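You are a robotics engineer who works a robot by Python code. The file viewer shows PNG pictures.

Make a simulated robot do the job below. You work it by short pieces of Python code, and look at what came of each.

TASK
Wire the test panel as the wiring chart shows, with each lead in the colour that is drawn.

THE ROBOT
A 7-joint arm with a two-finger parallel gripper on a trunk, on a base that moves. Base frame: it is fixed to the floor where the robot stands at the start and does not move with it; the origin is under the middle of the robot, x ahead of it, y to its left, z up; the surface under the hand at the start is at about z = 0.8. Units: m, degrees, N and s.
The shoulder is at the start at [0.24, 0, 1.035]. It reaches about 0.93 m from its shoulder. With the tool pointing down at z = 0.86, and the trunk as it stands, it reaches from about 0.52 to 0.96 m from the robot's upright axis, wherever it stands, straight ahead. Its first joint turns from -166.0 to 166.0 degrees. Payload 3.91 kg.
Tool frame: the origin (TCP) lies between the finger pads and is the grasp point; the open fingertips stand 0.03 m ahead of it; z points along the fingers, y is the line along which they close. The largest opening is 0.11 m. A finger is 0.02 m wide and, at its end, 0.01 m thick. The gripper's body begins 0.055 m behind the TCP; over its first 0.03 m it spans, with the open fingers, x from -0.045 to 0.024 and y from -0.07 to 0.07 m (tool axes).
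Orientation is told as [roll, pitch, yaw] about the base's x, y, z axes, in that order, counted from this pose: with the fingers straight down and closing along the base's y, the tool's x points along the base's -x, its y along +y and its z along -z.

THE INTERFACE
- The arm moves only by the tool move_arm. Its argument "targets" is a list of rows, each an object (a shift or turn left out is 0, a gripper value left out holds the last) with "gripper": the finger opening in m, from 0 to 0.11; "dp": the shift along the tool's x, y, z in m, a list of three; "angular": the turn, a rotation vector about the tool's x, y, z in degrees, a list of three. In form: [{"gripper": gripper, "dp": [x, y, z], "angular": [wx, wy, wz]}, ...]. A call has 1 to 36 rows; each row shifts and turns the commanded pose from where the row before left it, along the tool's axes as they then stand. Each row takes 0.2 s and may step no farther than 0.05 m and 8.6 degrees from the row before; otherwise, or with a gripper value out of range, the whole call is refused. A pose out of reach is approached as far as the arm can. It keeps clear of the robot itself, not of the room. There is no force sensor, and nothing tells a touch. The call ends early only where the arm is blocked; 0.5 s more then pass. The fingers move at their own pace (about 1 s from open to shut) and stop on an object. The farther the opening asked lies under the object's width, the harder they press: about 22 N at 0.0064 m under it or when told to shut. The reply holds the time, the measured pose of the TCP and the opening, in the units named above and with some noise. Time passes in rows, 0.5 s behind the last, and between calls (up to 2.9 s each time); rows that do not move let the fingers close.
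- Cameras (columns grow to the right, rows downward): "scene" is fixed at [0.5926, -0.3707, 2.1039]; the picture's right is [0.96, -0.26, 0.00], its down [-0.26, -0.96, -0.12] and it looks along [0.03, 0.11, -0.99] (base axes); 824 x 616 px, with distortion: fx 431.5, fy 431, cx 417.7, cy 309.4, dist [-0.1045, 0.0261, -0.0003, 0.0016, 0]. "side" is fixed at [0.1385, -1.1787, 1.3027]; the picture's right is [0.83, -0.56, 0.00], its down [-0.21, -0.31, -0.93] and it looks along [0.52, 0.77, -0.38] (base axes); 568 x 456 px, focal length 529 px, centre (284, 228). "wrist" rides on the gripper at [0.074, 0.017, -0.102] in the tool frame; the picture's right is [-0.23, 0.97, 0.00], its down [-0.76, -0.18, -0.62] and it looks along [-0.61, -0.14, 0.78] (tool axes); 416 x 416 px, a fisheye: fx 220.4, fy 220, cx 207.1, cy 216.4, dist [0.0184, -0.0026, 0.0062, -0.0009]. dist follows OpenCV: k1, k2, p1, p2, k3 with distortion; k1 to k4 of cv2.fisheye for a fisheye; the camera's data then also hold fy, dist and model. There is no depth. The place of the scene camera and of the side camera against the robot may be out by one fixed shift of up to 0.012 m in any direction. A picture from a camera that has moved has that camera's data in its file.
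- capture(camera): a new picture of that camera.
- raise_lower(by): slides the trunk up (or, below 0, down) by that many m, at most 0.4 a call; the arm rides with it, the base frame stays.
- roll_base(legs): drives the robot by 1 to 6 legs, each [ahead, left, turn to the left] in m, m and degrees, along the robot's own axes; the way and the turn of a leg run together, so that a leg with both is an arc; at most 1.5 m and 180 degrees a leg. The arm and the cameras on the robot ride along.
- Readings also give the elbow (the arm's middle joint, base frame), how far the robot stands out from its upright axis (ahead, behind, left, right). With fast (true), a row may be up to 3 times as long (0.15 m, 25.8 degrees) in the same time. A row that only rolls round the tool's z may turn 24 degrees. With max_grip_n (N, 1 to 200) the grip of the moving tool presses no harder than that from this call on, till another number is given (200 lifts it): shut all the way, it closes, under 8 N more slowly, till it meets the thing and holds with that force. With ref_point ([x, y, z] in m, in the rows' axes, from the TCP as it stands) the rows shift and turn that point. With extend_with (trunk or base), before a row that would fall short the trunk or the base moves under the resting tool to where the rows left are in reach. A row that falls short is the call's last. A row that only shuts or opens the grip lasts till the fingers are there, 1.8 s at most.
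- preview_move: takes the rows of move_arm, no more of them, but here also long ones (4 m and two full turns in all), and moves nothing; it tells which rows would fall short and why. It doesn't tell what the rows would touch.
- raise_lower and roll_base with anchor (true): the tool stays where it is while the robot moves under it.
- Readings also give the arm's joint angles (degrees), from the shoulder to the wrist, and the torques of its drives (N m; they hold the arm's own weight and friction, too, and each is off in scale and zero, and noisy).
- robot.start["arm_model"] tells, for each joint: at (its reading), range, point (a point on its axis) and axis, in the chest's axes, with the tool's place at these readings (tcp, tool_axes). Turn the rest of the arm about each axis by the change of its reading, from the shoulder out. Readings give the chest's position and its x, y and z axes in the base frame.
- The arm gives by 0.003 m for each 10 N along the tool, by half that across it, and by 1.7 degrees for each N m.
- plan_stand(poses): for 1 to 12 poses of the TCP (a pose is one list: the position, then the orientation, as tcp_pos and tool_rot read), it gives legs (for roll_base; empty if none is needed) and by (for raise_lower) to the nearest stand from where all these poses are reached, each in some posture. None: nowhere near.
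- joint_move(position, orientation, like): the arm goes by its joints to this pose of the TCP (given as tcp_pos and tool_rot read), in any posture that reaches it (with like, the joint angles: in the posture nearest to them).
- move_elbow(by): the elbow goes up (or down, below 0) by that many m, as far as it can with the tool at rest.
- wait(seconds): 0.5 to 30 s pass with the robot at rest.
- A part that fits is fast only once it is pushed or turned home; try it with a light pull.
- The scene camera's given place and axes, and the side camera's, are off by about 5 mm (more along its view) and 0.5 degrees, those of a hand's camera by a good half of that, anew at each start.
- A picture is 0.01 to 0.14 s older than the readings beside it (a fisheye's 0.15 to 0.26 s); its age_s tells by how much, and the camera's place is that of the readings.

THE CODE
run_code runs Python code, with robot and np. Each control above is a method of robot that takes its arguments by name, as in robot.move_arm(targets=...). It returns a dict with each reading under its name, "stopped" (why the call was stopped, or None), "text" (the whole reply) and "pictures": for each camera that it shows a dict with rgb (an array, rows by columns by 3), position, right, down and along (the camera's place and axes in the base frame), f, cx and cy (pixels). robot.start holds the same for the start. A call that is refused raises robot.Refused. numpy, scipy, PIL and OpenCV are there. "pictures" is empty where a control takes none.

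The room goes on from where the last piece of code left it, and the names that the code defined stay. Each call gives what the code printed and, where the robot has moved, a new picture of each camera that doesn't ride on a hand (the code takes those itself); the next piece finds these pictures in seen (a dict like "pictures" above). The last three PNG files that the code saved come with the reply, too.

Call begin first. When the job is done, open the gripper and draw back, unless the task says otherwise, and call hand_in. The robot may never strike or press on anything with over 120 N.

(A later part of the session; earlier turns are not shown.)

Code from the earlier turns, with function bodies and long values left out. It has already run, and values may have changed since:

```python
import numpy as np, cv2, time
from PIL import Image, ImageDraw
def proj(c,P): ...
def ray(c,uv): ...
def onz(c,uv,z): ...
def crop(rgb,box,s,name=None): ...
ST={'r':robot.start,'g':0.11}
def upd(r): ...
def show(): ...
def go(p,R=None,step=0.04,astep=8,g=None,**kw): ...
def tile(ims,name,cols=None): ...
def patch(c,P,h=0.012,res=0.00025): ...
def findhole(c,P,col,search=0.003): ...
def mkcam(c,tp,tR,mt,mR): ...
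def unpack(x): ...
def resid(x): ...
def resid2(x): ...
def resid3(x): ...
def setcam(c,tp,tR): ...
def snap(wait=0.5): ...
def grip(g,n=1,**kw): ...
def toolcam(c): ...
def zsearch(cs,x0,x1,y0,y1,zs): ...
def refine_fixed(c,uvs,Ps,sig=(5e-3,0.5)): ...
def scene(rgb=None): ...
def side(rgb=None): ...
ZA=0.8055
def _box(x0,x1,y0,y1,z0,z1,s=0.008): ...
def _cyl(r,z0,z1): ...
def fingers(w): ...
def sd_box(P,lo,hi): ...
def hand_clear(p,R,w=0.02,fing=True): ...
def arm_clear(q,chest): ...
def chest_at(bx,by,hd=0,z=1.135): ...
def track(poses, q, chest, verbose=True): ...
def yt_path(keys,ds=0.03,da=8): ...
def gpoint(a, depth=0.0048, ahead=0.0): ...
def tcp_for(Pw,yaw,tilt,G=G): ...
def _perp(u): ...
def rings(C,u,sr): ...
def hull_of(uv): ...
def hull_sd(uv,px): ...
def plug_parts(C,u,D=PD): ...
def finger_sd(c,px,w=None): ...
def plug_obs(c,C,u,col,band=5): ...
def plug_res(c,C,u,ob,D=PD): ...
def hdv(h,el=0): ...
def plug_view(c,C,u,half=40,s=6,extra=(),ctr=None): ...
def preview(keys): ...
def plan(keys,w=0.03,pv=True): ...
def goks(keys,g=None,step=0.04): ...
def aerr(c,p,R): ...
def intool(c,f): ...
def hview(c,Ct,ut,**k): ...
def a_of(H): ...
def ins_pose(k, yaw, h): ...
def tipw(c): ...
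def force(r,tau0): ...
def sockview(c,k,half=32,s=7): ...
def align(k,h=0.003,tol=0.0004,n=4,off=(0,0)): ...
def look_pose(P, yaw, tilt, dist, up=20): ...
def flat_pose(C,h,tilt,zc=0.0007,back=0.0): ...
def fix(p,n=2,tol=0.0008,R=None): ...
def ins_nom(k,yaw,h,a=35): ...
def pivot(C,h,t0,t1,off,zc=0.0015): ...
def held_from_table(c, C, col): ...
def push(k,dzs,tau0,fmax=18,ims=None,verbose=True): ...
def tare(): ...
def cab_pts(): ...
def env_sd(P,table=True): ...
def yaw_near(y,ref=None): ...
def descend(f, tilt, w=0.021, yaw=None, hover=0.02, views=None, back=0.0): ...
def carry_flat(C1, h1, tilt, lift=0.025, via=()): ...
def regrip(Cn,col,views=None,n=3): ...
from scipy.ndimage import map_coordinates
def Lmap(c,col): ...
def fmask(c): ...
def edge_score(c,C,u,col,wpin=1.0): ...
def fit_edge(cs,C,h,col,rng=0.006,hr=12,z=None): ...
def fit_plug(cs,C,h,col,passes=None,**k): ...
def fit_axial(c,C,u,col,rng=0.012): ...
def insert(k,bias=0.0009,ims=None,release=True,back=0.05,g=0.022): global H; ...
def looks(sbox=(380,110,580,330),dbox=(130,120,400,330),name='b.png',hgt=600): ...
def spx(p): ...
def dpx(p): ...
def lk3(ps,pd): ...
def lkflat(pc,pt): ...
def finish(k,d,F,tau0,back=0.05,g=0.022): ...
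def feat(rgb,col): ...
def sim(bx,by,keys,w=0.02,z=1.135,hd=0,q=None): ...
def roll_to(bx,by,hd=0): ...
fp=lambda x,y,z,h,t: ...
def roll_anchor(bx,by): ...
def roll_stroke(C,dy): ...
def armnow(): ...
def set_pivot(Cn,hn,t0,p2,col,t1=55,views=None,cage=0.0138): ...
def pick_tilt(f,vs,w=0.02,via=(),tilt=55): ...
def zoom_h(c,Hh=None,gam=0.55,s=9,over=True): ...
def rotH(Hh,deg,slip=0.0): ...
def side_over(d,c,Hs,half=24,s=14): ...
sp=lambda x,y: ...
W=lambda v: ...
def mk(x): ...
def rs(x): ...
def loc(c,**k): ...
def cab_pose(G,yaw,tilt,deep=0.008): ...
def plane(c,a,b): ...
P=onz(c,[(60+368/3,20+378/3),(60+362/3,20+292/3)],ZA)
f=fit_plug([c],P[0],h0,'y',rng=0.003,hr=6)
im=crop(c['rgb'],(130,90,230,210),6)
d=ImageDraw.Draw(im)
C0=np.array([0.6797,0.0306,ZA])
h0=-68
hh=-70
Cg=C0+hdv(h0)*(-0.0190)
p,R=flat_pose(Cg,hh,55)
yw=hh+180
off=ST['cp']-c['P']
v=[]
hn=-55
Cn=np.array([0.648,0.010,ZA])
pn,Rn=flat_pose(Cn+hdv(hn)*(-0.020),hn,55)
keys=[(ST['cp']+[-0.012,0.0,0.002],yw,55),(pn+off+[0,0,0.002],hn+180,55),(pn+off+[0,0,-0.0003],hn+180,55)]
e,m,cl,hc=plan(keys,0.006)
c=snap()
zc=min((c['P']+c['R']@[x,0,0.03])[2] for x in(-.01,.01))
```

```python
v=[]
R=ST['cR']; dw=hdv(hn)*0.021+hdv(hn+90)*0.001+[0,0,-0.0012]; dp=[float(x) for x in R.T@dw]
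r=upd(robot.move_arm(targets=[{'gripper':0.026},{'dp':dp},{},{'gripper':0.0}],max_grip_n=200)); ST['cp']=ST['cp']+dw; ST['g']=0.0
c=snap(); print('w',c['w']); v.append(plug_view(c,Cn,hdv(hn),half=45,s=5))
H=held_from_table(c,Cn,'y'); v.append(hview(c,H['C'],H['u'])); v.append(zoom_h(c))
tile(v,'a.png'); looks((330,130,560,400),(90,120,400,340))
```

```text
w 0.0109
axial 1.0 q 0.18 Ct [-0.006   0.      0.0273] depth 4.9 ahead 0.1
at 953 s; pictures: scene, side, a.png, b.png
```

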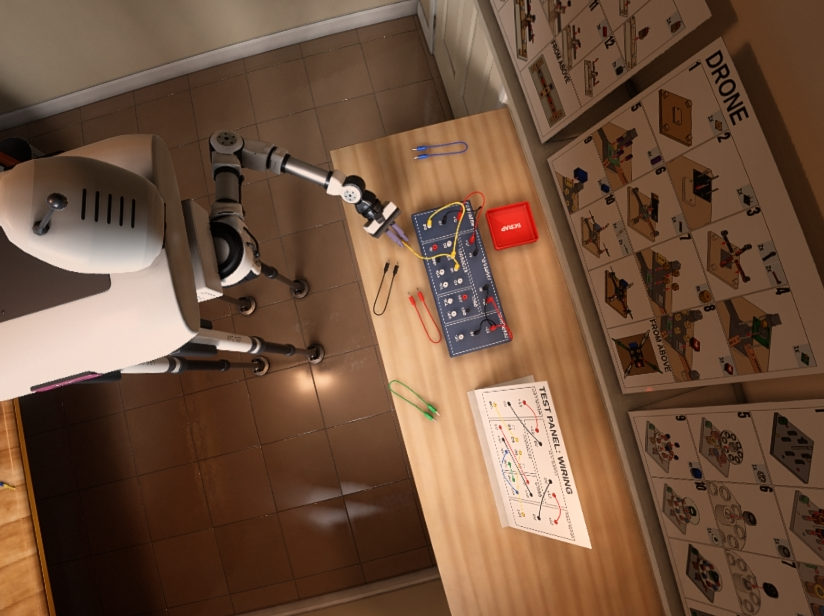

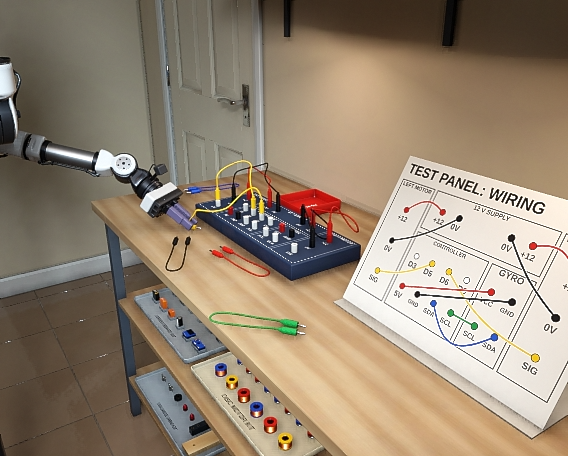

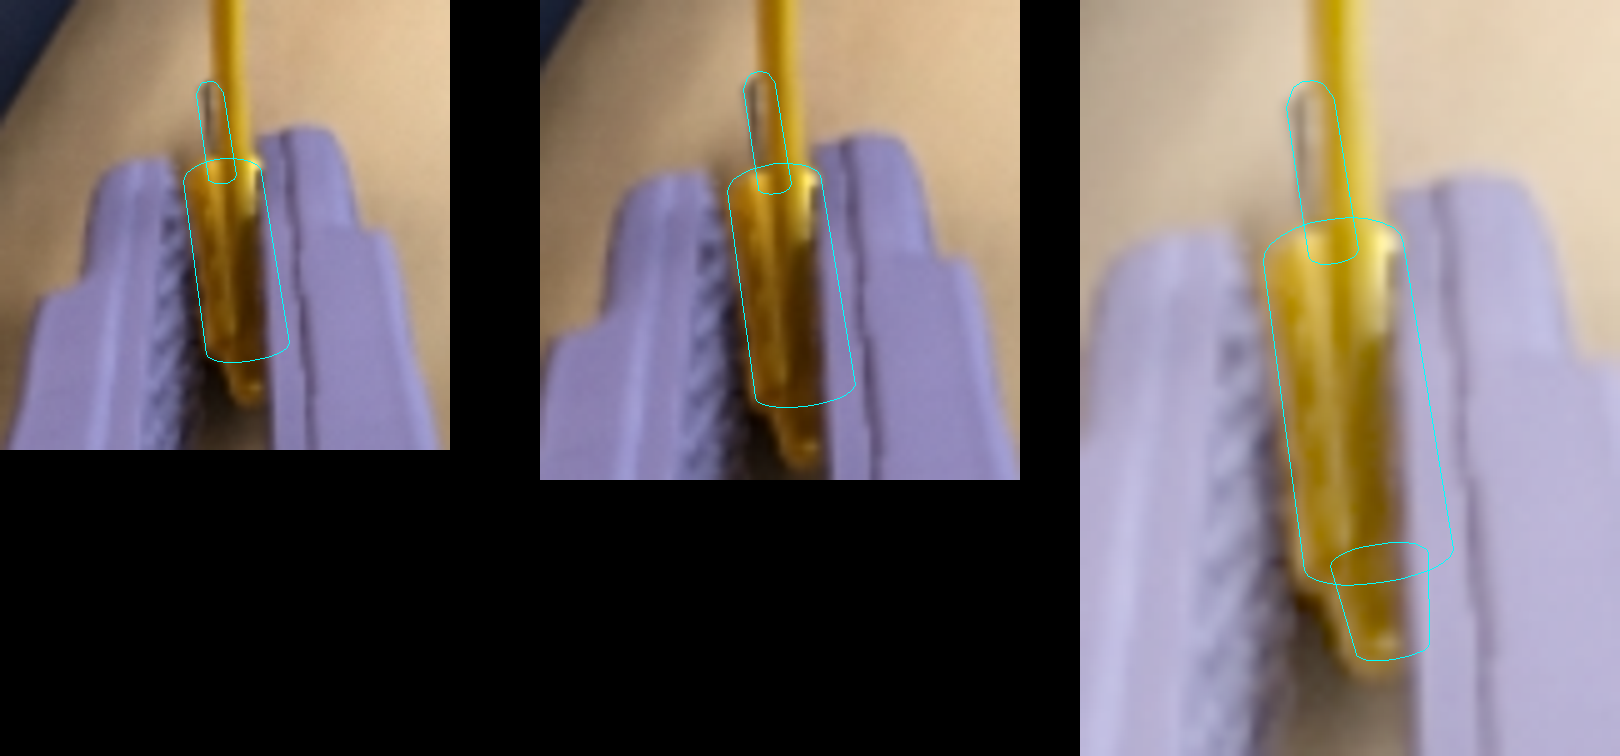

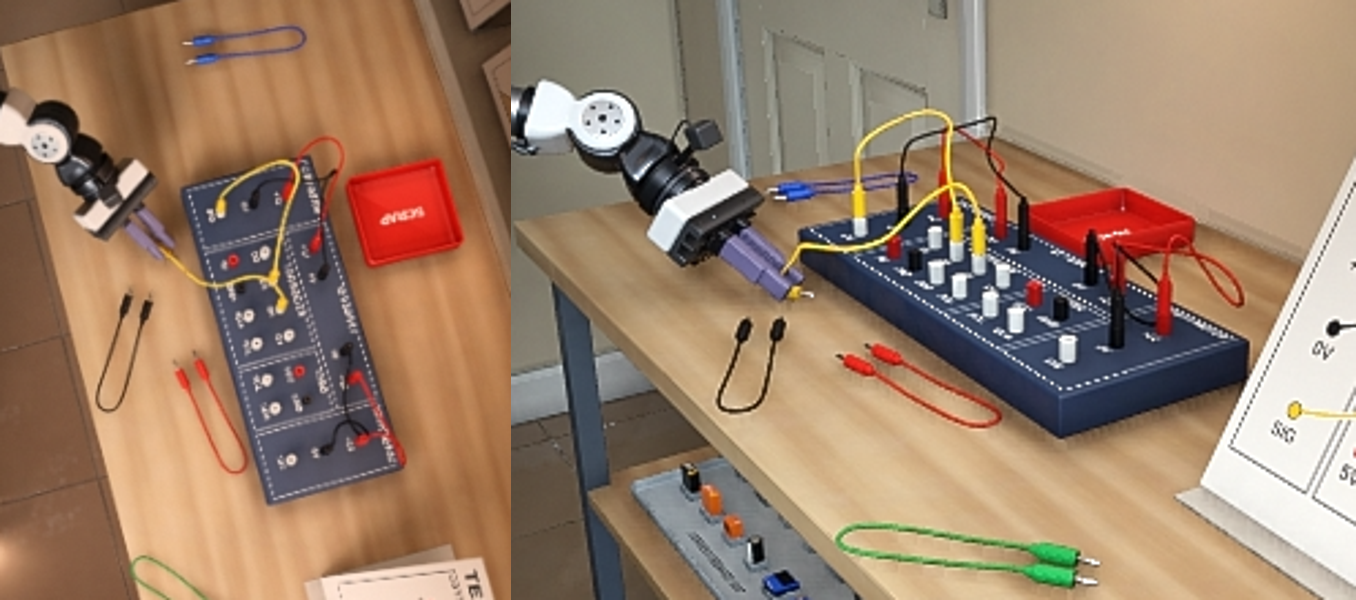

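```python
H['C']=H['C']-H['u']*0.0007
a=a_of(H); print(a); show()
for yaw in (200,225,245):
    p1,R1=ins_pose('RSIG',yaw,0.018); p2,_=ins_pose('RSIG',yaw,-0.022)
    keys=[(ST['cp']+[0,0,0.05],125,45),((0.64,-0.02,0.95),135,5),((0.64,-0.14,0.98),170,-20),((0.70,-0.27,0.99),yaw-10,-30),(p1+[0,0,0.02],yaw,-a),(p2,yaw,-a)]
    for bx,by in ((-0.01,-0.02),(0.06,-0.02),(0.06,-0.15),(0.0,-0.2)):
        print(yaw,bx,by,end=' '); sim(bx,by,keys[1:],0.022)
```

```text
35.11363644584376
t 953.4 p [0.6383 0.0241 0.8267] rot [-0.1, 54.9, 124.8] w 0.0109 q [-94.2, 77.5, 114.9, 122.0, 76.0, 29.0, 47.5] elb [0.235, 0.3248, 1.0426] chest [0.128, -0.0223, 1.1343]
200 -0.01 -0.02 (-0.01, -0.02) 0.0 (np.float64(15.4), 6) (0.085, 'cable') {'body': (0.002, 'cable'), 'neck': (0.041, 'cable'), 'cam': (0.016, 'cable'), 'fing': (0.001, 'posts')}
200 0.06 -0.02 (0.06, -0.02) 0.0 (np.float64(11.7), 4) (0.085, 'cable') {'body': (0.002, 'cable'), 'neck': (0.041, 'cable'), 'cam': (0.016, 'cable'), 'fing': (0.001, 'posts')}
200 0.06 -0.15 (0.06, -0.15) 0.0 (np.float64(14.9), 4) (0.085, 'cable') {'body': (0.002, 'cable'), 'neck': (0.041, 'cable'), 'cam': (0.016, 'cable'), 'fing': (0.001, 'posts')}
200 0.0 -0.2 (0.0, -0.2) 0.0 (np.float64(15.9), 6) (0.085, 'cable') {'body': (0.002, 'cable'), 'neck': (0.041, 'cable'), 'cam': (0.016, 'cable'), 'fing': (0.001, 'posts')}
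225 -0.01 -0.02 (-0.01, -0.02) 0.0 (np.float64(20.1), 6) (0.097, 'cable') {'body': (0.007, 'cable'), 'neck': (0.056, 'cable'), 'cam': (0.012, 'cable'), 'fing': (0.003, 'posts')}
225 0.06 -0.02 (0.06, -0.02) 0.0 (np.float64(11.7), 4) (0.09, 'cable') {'body': (0.007, 'cable'), 'neck': (0.056, 'cable'), 'cam': (0.012, 'cable'), 'fing': (0.003, 'posts')}
225 0.06 -0.15 (0.06, -0.15) 0.0 (np.float64(14.9), 4) (0.097, 'cable') {'body': (0.007, 'cable'), 'neck': (0.056, 'cable'), 'cam': (0.012, 'cable'), 'fing': (0.003, 'posts')}
225 0.0 -0.2 (0.0, -0.2) 0.0 (np.float64(18.0), 6) (0.097, 'cable') {'body': (0.007, 'cable'), 'neck': (0.056, 'cable'), 'cam': (0.012, 'cable'), 'fing': (0.003, 'posts')}
245 -0.01 -0.02 (-0.01, -0.02) 0.0 (np.float64(20.1), 6) (0.104, 'cable') {'body': (0.016, 'cable'), 'neck': (0.069, 'cable'), 'cam': (0.022, 'cable'), 'fing': (0.005, 'posts')}
245 0.06 -0.02 (0.06, -0.02) 0.0 (np.float64(11.7), 4) (0.088, 'cable') {'body': (0.016, 'cable'), 'neck': (0.069, 'cable'), 'cam': (0.022, 'cable'), 'fing': (0.005, 'posts')}
245 0.06 -0.15 (0.06, -0.15) 0.0 (np.float64(14.9), 4) (0.104, 'cable') {'body': (0.016, 'cable'), 'neck': (0.069, 'cable'), 'cam': (0.022, 'cable'), 'fing': (0.005, 'posts')}
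245 0.0 -0.2 (0.0, -0.2) 0.0 (np.float64(18.0), 6) (0.104, 'cable') {'body': (0.016, 'cable'), 'neck': (0.069, 'cable'), 'cam': (0.022, 'cable'), 'fing': (0.005, 'posts')}
at 953 s; pictures: none, as the robot has not moved
```

```python
yaw=250; p1,R1=ins_pose('RSIG',yaw,0.018)
keys=[(ST['cp']+[0,0,0.05],125,45),((0.64,-0.01,0.94),135,10),((0.635,-0.13,0.98),170,-15),((0.68,-0.25,1.0),220,-30)]
e,m,cl,hc=plan(keys,0.011)
assert e<0.002 and min(v[0] for v in hc.values())>0.012
goks(keys,step=0.025)
c=snap(); crop(c['rgb'],(0,0,416,416),1.6).save('a.png')
show(); looks((330,130,560,400),(90,120,400,340))
```

```text
ik 0.0 (np.float64(16.9), 4) (0.121, 'table') {'body': (0.049, 'panel'), 'neck': (0.086, 'table'), 'cam': (0.13, 'posts'), 'fing': (0.024, 'panel')}
every row is in reach
t 960.0 p [ 0.6809 -0.2473  0.9995] rot [-0.1, -30.1, -139.9] w 0.0109 q [-28.0, 106.9, 100.5, 90.8, 42.4, 76.2, -93.3] elb [0.5506, 0.1086, 1.2312] chest [0.1296, -0.0244, 1.1325]
at 960 s; pictures: scene, side, a.png, b.png
```

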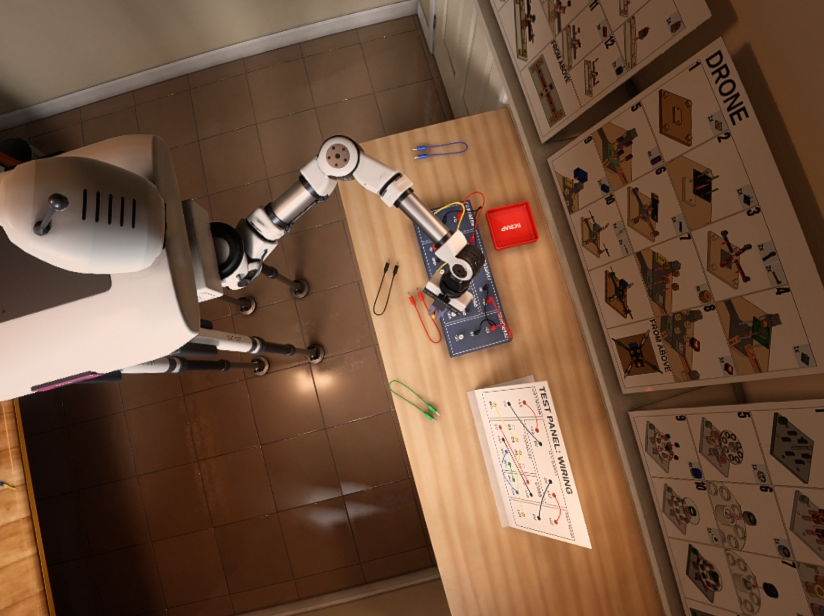

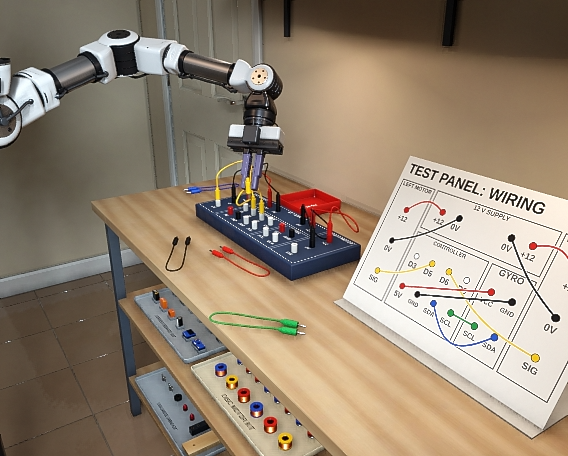

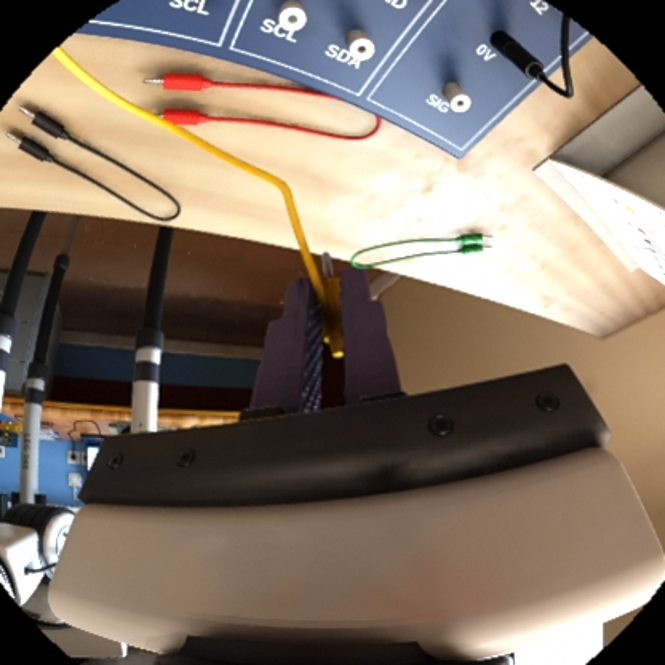

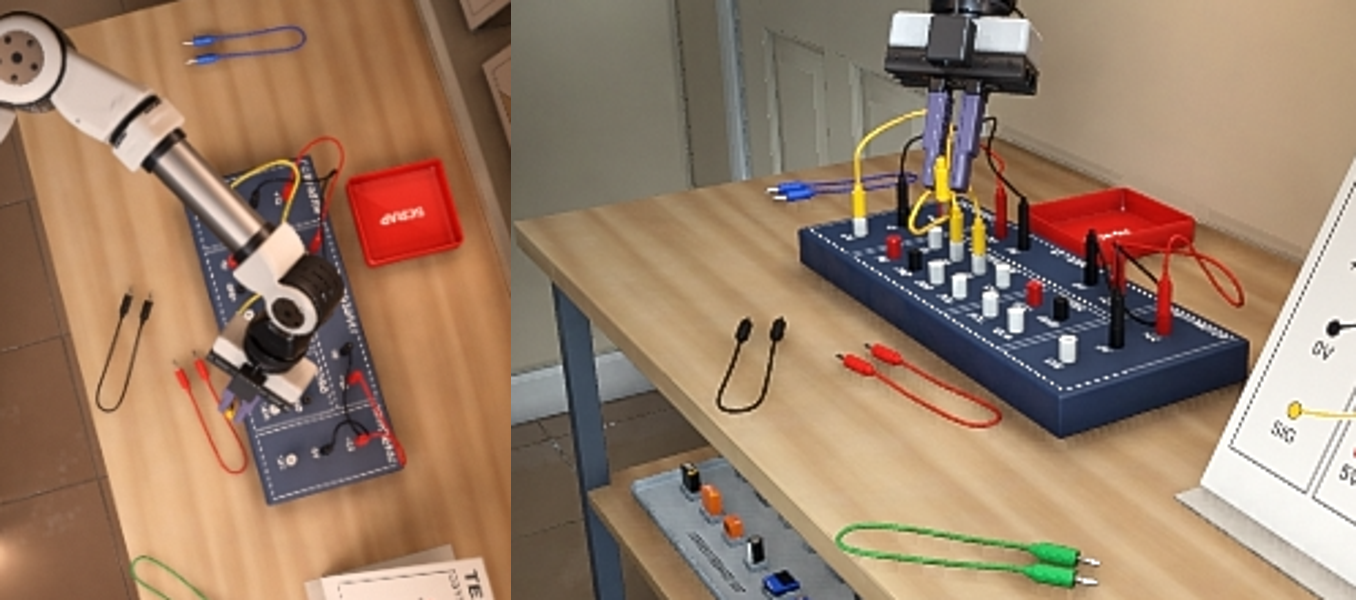

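```python
keys=[((0.74,-0.27,1.04),225,-32),((0.83,-0.27,1.04),235,-a),((0.85,-0.27,1.0),240,-a),((0.81,-0.29,0.975),240,-a)]
e,m,cl,hc=plan(keys,0.011)
assert e<0.002 and min(v[0] for v in hc.values())>0.012
goks(keys,step=0.02)
c=snap(); crop(c['rgb'],(0,0,416,416),1.6).save('a.png')
show(); looks((330,130,560,400),(150,130,390,300))
```

```text
ik 0.0 (np.float64(20.9), 6) (0.141, 'wall') {'body': (0.111, 'cable'), 'neck': (0.145, 'cable'), 'cam': (0.107, 'cable'), 'fing': (0.033, 'cable')}
every row is in reach
t 965.3 p [ 0.8102 -0.2881  0.9747] rot [-0.2, -35.0, -119.8] w 0.0109 q [-14.3, 98.3, 103.2, 58.6, 40.9, 77.4, -96.5] elb [0.5837, 0.0331, 1.1776] chest [0.1297, -0.0244, 1.1325]
at 965 s; pictures: scene, side, a.png, b.png
```

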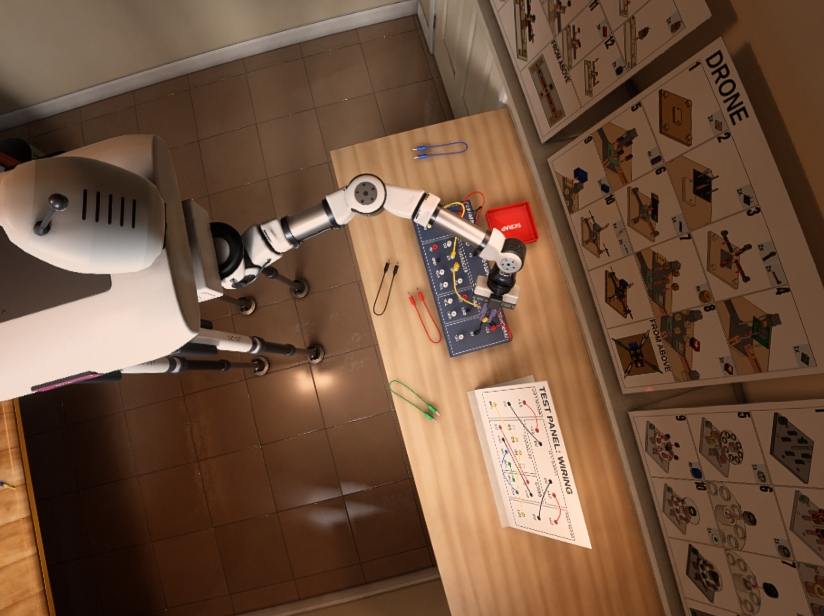

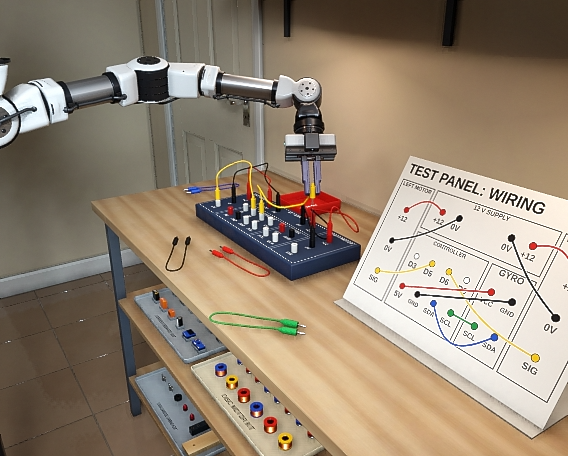

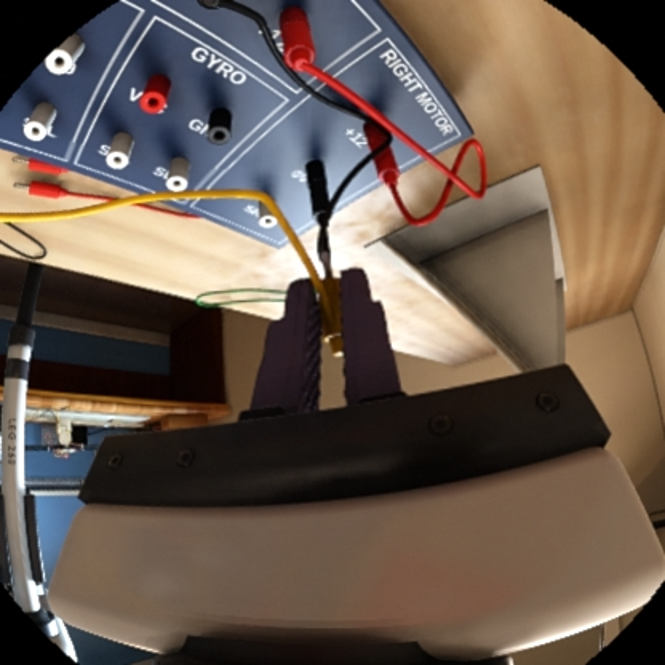

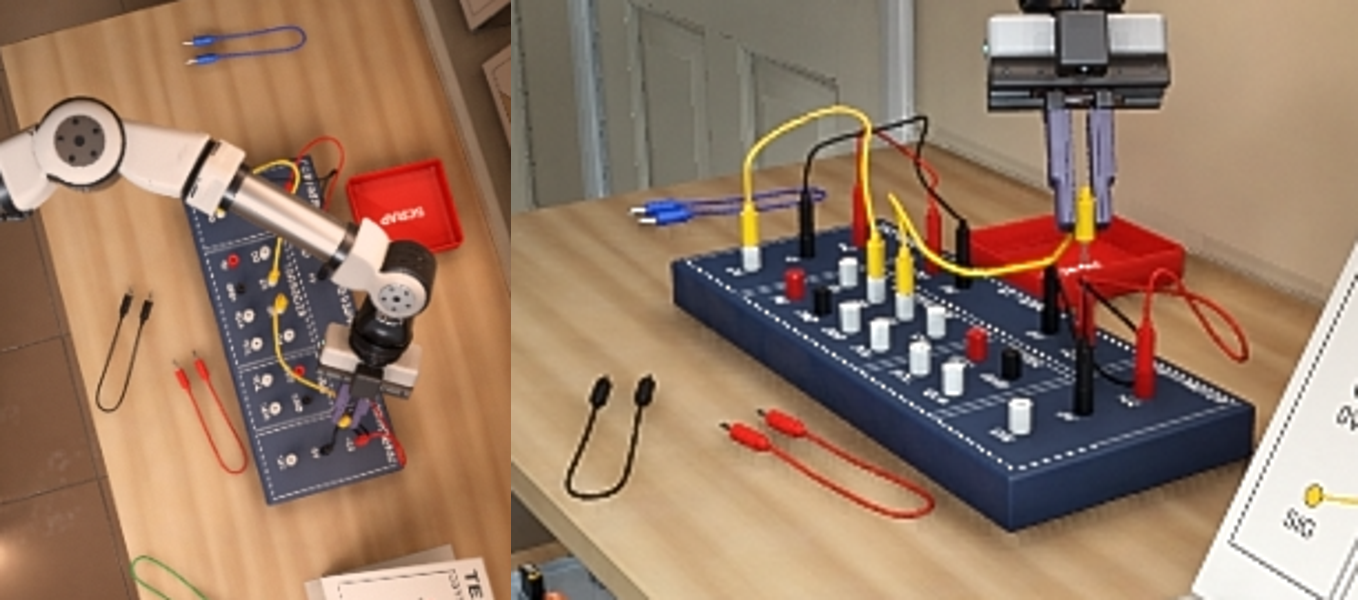

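```python
keys=[(p1+[0.02,0.005,0.04],245,-a),(p1+[0,0,0.015],yaw,-a),(p1,yaw,-a)]
e,m,cl,hc=plan(keys,0.011)
assert e<0.002 and min(v[0] for v in hc.values())>0.008
goks(keys,step=0.02)
c=snap(); loc(c); tile([sockview(c,'RSIG'),zoom_h(c),crop(c['rgb'],(0,0,416,416),1.6)],'a.png')
show(); looks((330,130,560,400),(150,130,390,300))
```

```text
ik 0.0 (np.float64(29.0), 2) (0.139, 'cable') {'body': (0.051, 'cable'), 'neck': (0.107, 'cable'), 'cam': (0.062, 'cable'), 'fing': (0.022, 'cable')}
every row is in reach
loc 3 [-0.2   0.4  -1.18 -0.   -0.01  0.02] rms px 0.12
t 968.5 p [ 0.7423 -0.3084  0.9239] rot [-0.1, -35.0, -110.0] w 0.0109 q [-22.2, 99.8, 107.5, 83.6, 44.6, 55.5, -113.5] elb [0.5698, 0.0785, 1.1829] chest [0.1296, -0.0244, 1.1325]
at 968 s; pictures: scene, side, a.png, b.png
```

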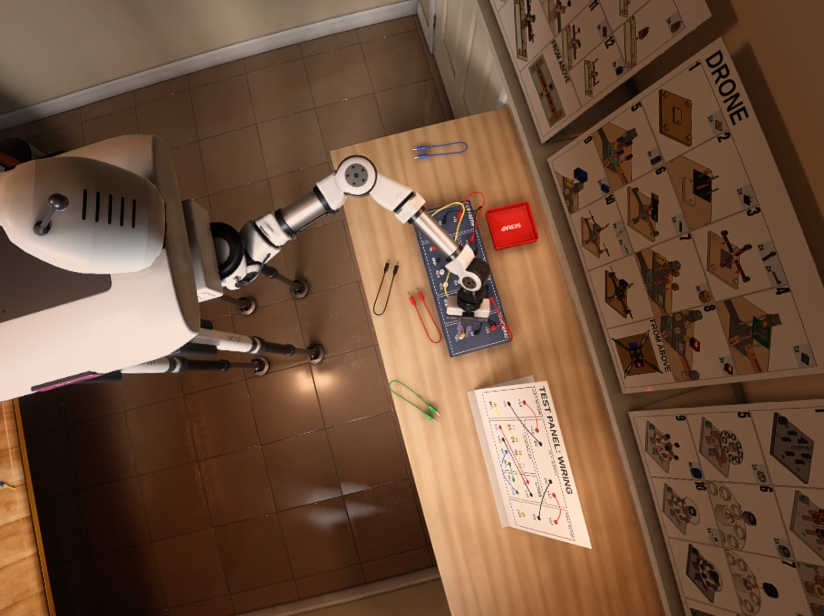

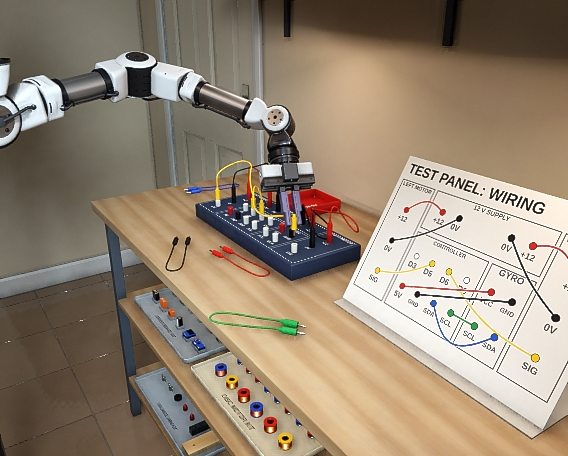

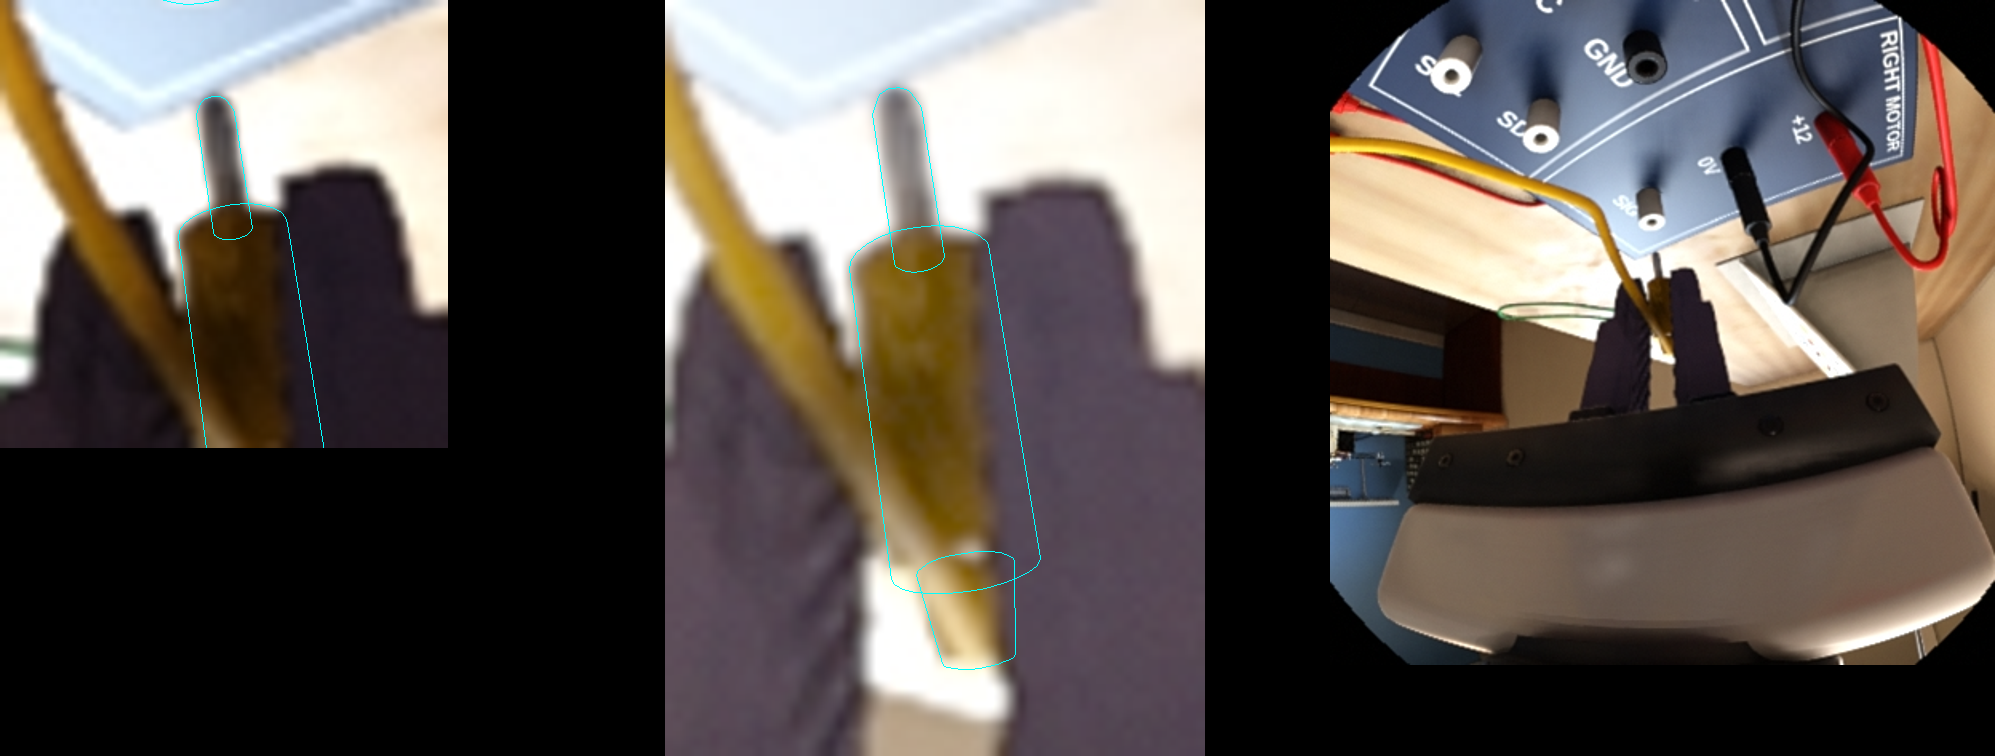

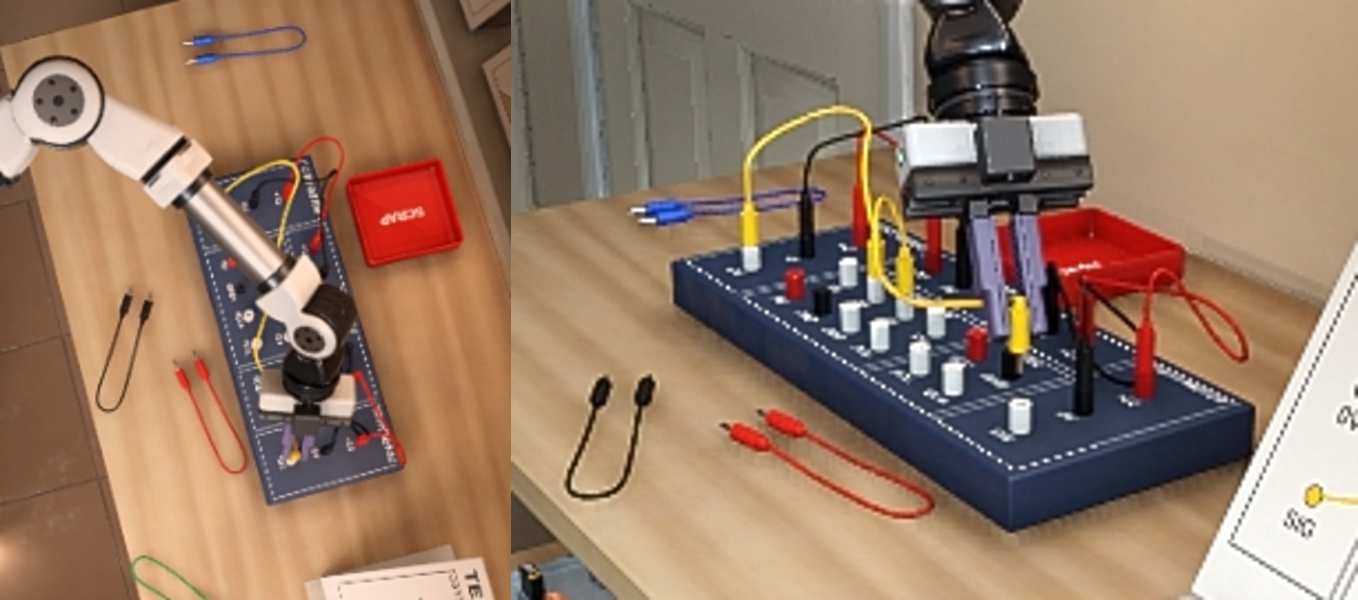

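```python
ims=[]
ok=insert('RSIG',bias=0.0003,ims=ims,g=0.02); print(ok)
tile(ims,'a.png'); show(); looks((330,130,560,400),(150,130,390,300))
```

```text
tip err [-0.73 -1.22 -2.42] axis [-0.001  0.002 -1.   ]
tip err [-0.31  0.16 -0.14] axis [-0.001  0.002 -1.   ]
  tip [-0.2  0.1 -2.8] F [-0.1 -0.4  0.2]
  tip [-1.  -0.7 -5.9] F [-0.5 -2.8  2.7]
  tip [ -1.   -0.8 -10.9] F [ 1.  -3.   5.1]
  tip [ -1.2  -0.7 -12. ] F [-0.7 -2.2  8.5]
  tip [ -0.8  -0.7 -15. ] F [-0.6 -2.   9.4]
  tip [ -0.6  -0.6 -16.5] F [-0.5 -2.1  9.6]
  tip [ -0.6  -0.7 -16.5] F [-0.5 -1.6 12.9]
  tip [ -0.7  -0.7 -16.7] F [-0.8 -1.4 16.6]
pull test: moved -0.0 mm at -2.5 N OK
True
t 989.5 p [ 0.7529 -0.283   0.9267] rot [0.2, -35.2, -110.2] w 0.0197 q [-25.0, 99.7, 107.1, 83.2, 43.8, 57.4, -110.7] elb [0.5655, 0.0972, 1.1844] chest [0.1272, -0.0234, 1.1316]
at 989 s; pictures: scene, side, a.png, b.png
```

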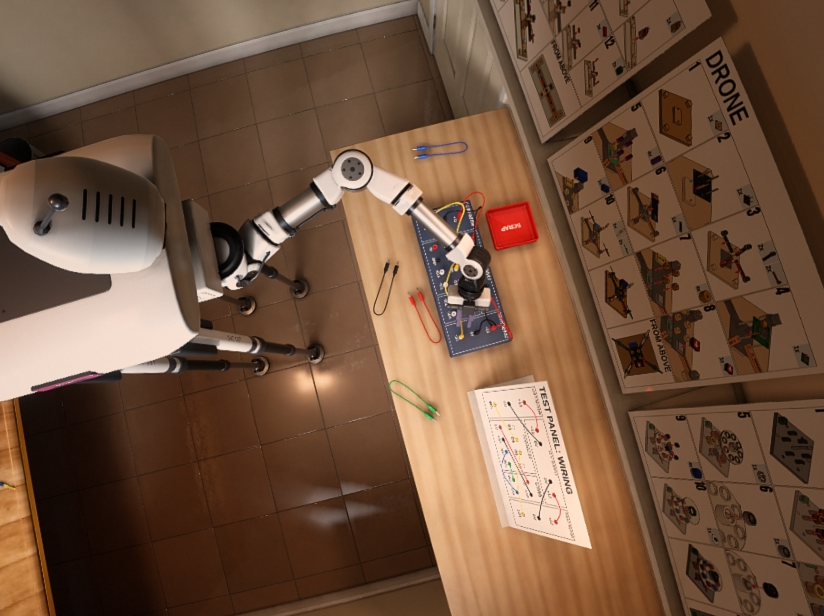

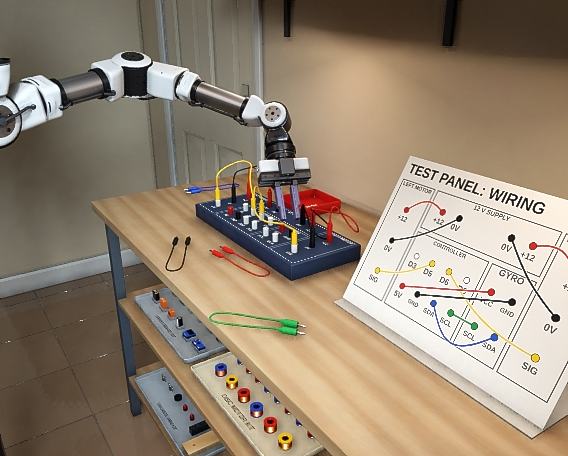

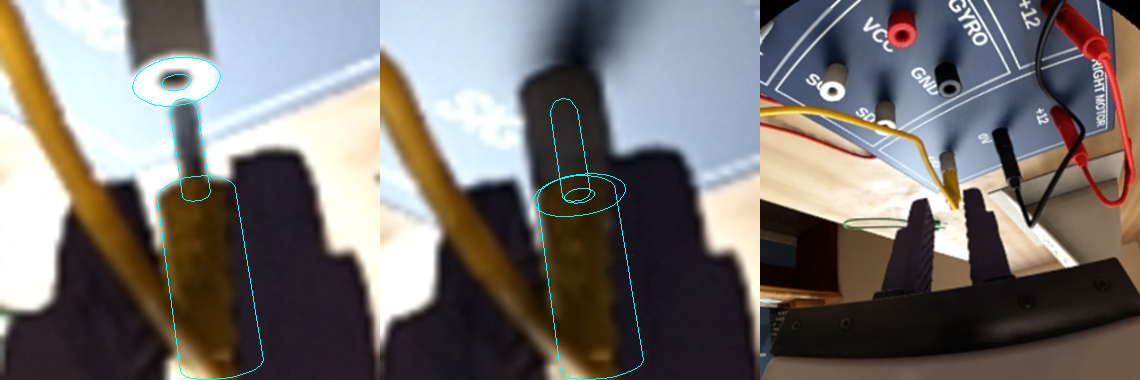

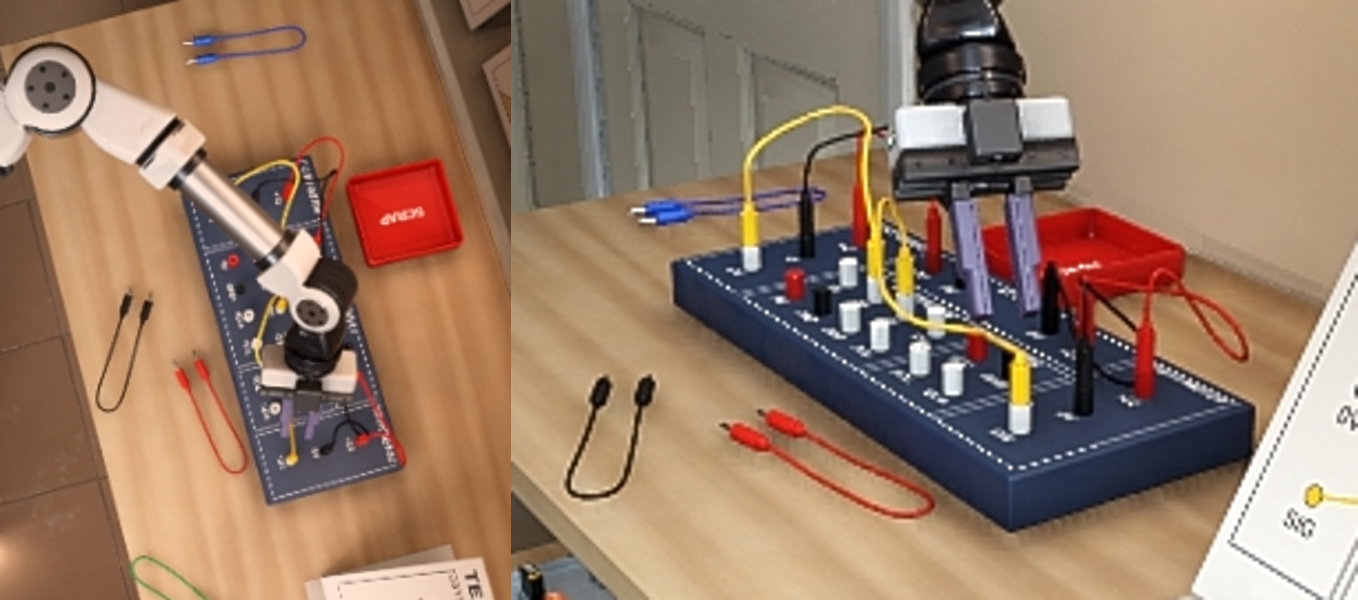

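```python
cB=snap(0); 
keys=[(ST['cp']+[0.005,0.01,0.06],250,-30),((0.72,-0.22,1.03),200,-5),((0.68,-0.21,1.02),180,15)]
e,m,cl,hc=plan(keys,0.02)
assert e<0.002 and min(v[0] for v in hc.values())>0.012
goks(keys,step=0.04)
c=snap(); loc(c); cA=c; crop(c['rgb'],(0,0,416,416),2.2).save('a.png')
show(); looks((330,130,560,400),(150,130,390,300))
```

```text
ik 0.0 (np.float64(21.0), 2) (0.168, 'cable') {'body': (0.086, 'cable'), 'neck': (0.129, 'cable'), 'cam': (0.086, 'cable'), 'fing': (0.033, 'cable')}
every row is in reach
loc 6 [-1.33  0.19  0.07  0.02  0.04 -0.03] rms px 0.07
t 993.9 p [ 0.6804 -0.2067  1.0197] rot [0.0, 15.2, 180.0] w 0.0197 q [-34.4, 107.6, 88.2, 115.0, 88.3, 81.9, -81.7] elb [0.5322, 0.1415, 1.2439] chest [0.1281, -0.023, 1.1336]
at 994 s; pictures: scene, side, a.png, b.png
```

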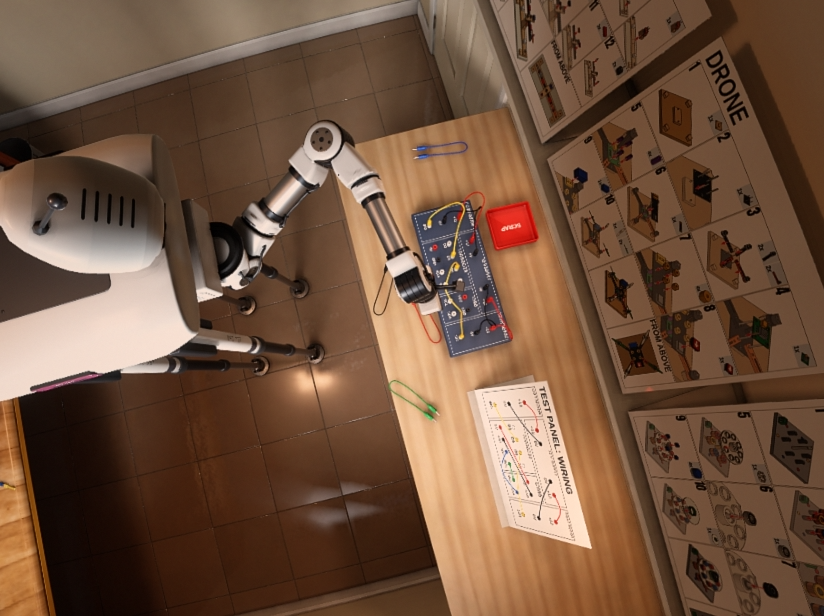

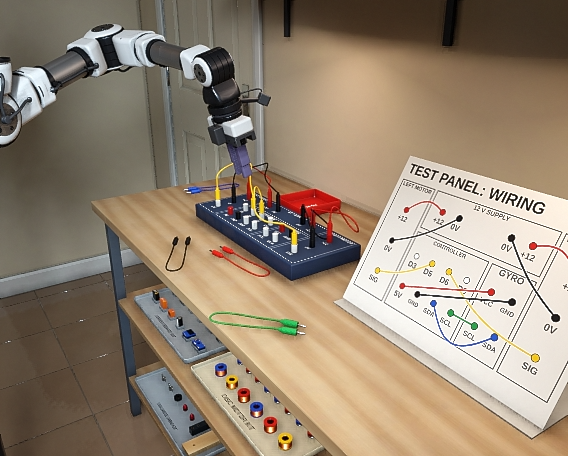

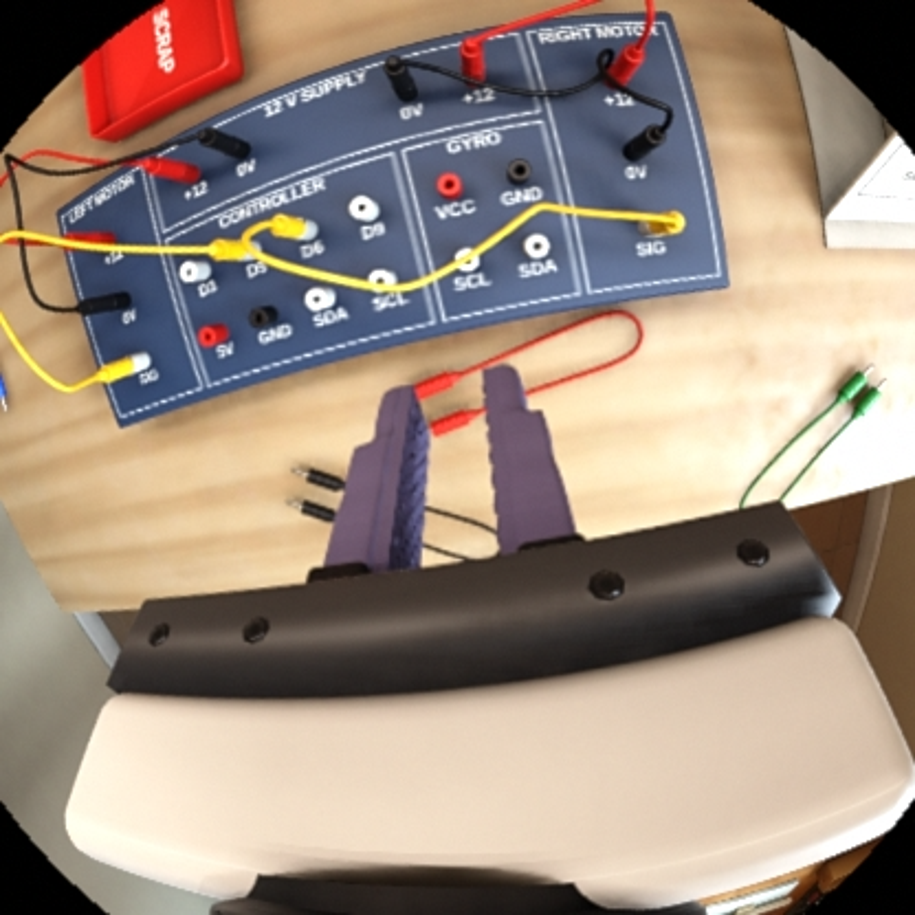

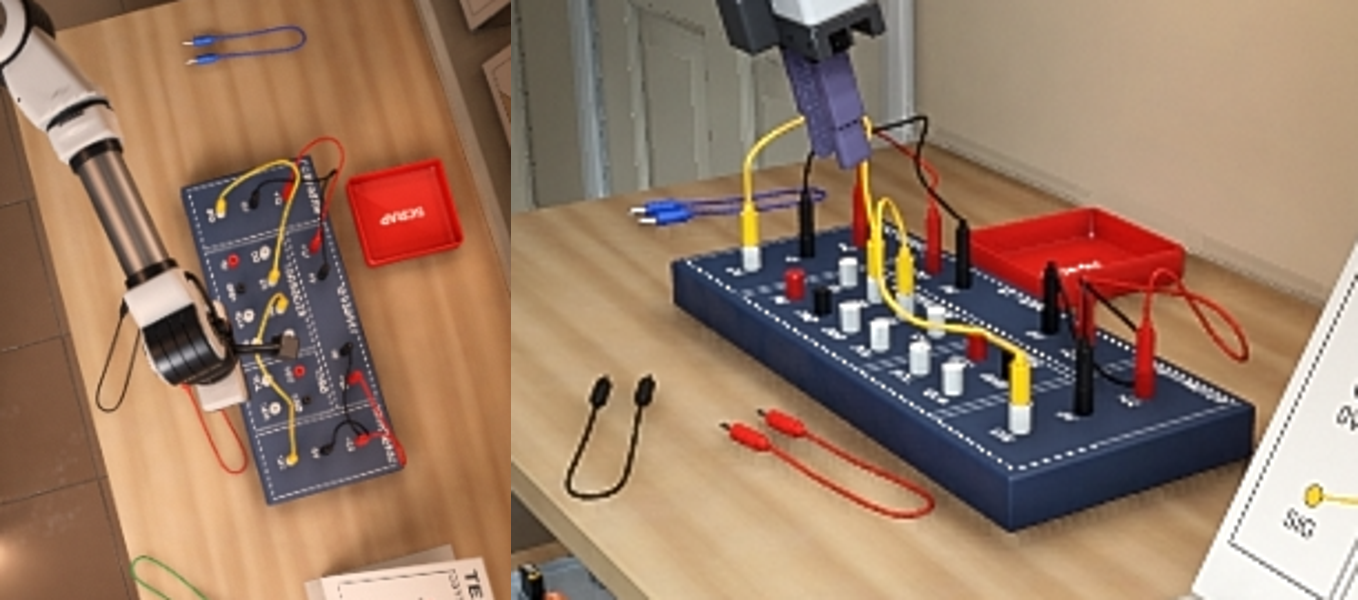

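```python
def ray_hits(cs,uv,c0,col,z0=0.84,z1=0.97):
    zs=np.arange(z0,z1,0.001); d=ray(c0,uv)[0]; P=c0['position']+d[None]*((zs-c0['position'][2])/d[2])[:,None]
    s=0
    for c in cs:
        F=feat(c['rgb'],col); q=proj(c,P); s=s+map_coordinates(F,[q[:,1],q[:,0]],order=1,mode='constant')
    i=int(np.argmax(s)); k=np.where((s>s[i]*0.7)&(np.abs(np.arange(len(s))-i)<10))[0]
    return P[k].mean(0),float(s[i])
keys=[((0.70,-0.20,1.0),220,5),((0.715,-0.19,0.975),265,0)]
e,m,cl,hc=plan(keys,0.02)
assert e<0.002 and min(v[0] for v in hc.values())>0.012
goks(keys,step=0.04)
c=snap(); loc(c); im=crop(c['rgb'],(0,0,416,416),2.2); d=ImageDraw.Draw(im)
for uv in [(300,272),(340,283),(390,289),(420,283),(450,269),(500,238),(545,207),(600,213)]:
    P,s=ray_hits([c],(np.array(uv)+.5)/2.2-.5,cA,'y',0.86,0.93); print(uv,P,s); u=(proj(c,P)[0]+.5)*2.2; d.ellipse([u[0]-4,u[1]-4,u[0]+4,u[1]+4],outline=(0,255,255))
im.save('a.png'); show()
```

```text
ik 0.0 (np.float64(19.0), 7) (0.241, 'cable') {'body': (0.136, 'cable'), 'neck': (0.198, 'posts'), 'cam': (0.16, 'cable'), 'fing': (0.084, 'posts')}
every row is in reach
loc 6 [-0.66  0.31  0.78  0.02  0.02  0.03] rms px 0.08
(300, 272) [ 0.7457 -0.1458  0.926 ] 0.4601815938949585
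(340, 283) [ 0.7359 -0.16    0.9175] 0.42774996161460876
(390, 289) [ 0.7273 -0.1782  0.899 ] 0.33879217505455017
(420, 283) [ 0.7268 -0.1904  0.878 ] 0.33716338872909546
(450, 269) [ 0.7307 -0.2065  0.8655] 0.35577964782714844
(500, 238) [ 0.7415 -0.2366  0.8685] 0.37876832485198975
(545, 207) [ 0.7522 -0.2617  0.883 ] 0.38021570444107056
(600, 213) [ 0.7455 -0.2911  0.875 ] 0.3683241605758667
t 997.8 p [ 0.7148 -0.1874  0.9747] rot [0.2, 0.3, -94.9] w 0.0197 q [-31.4, 105.4, 95.7, 100.1, 75.9, 82.1, -152.1] elb [0.5428, 0.1283, 1.2258] chest [0.1274, -0.0233, 1.1302]
at 998 s; pictures: scene, side, a.png
```

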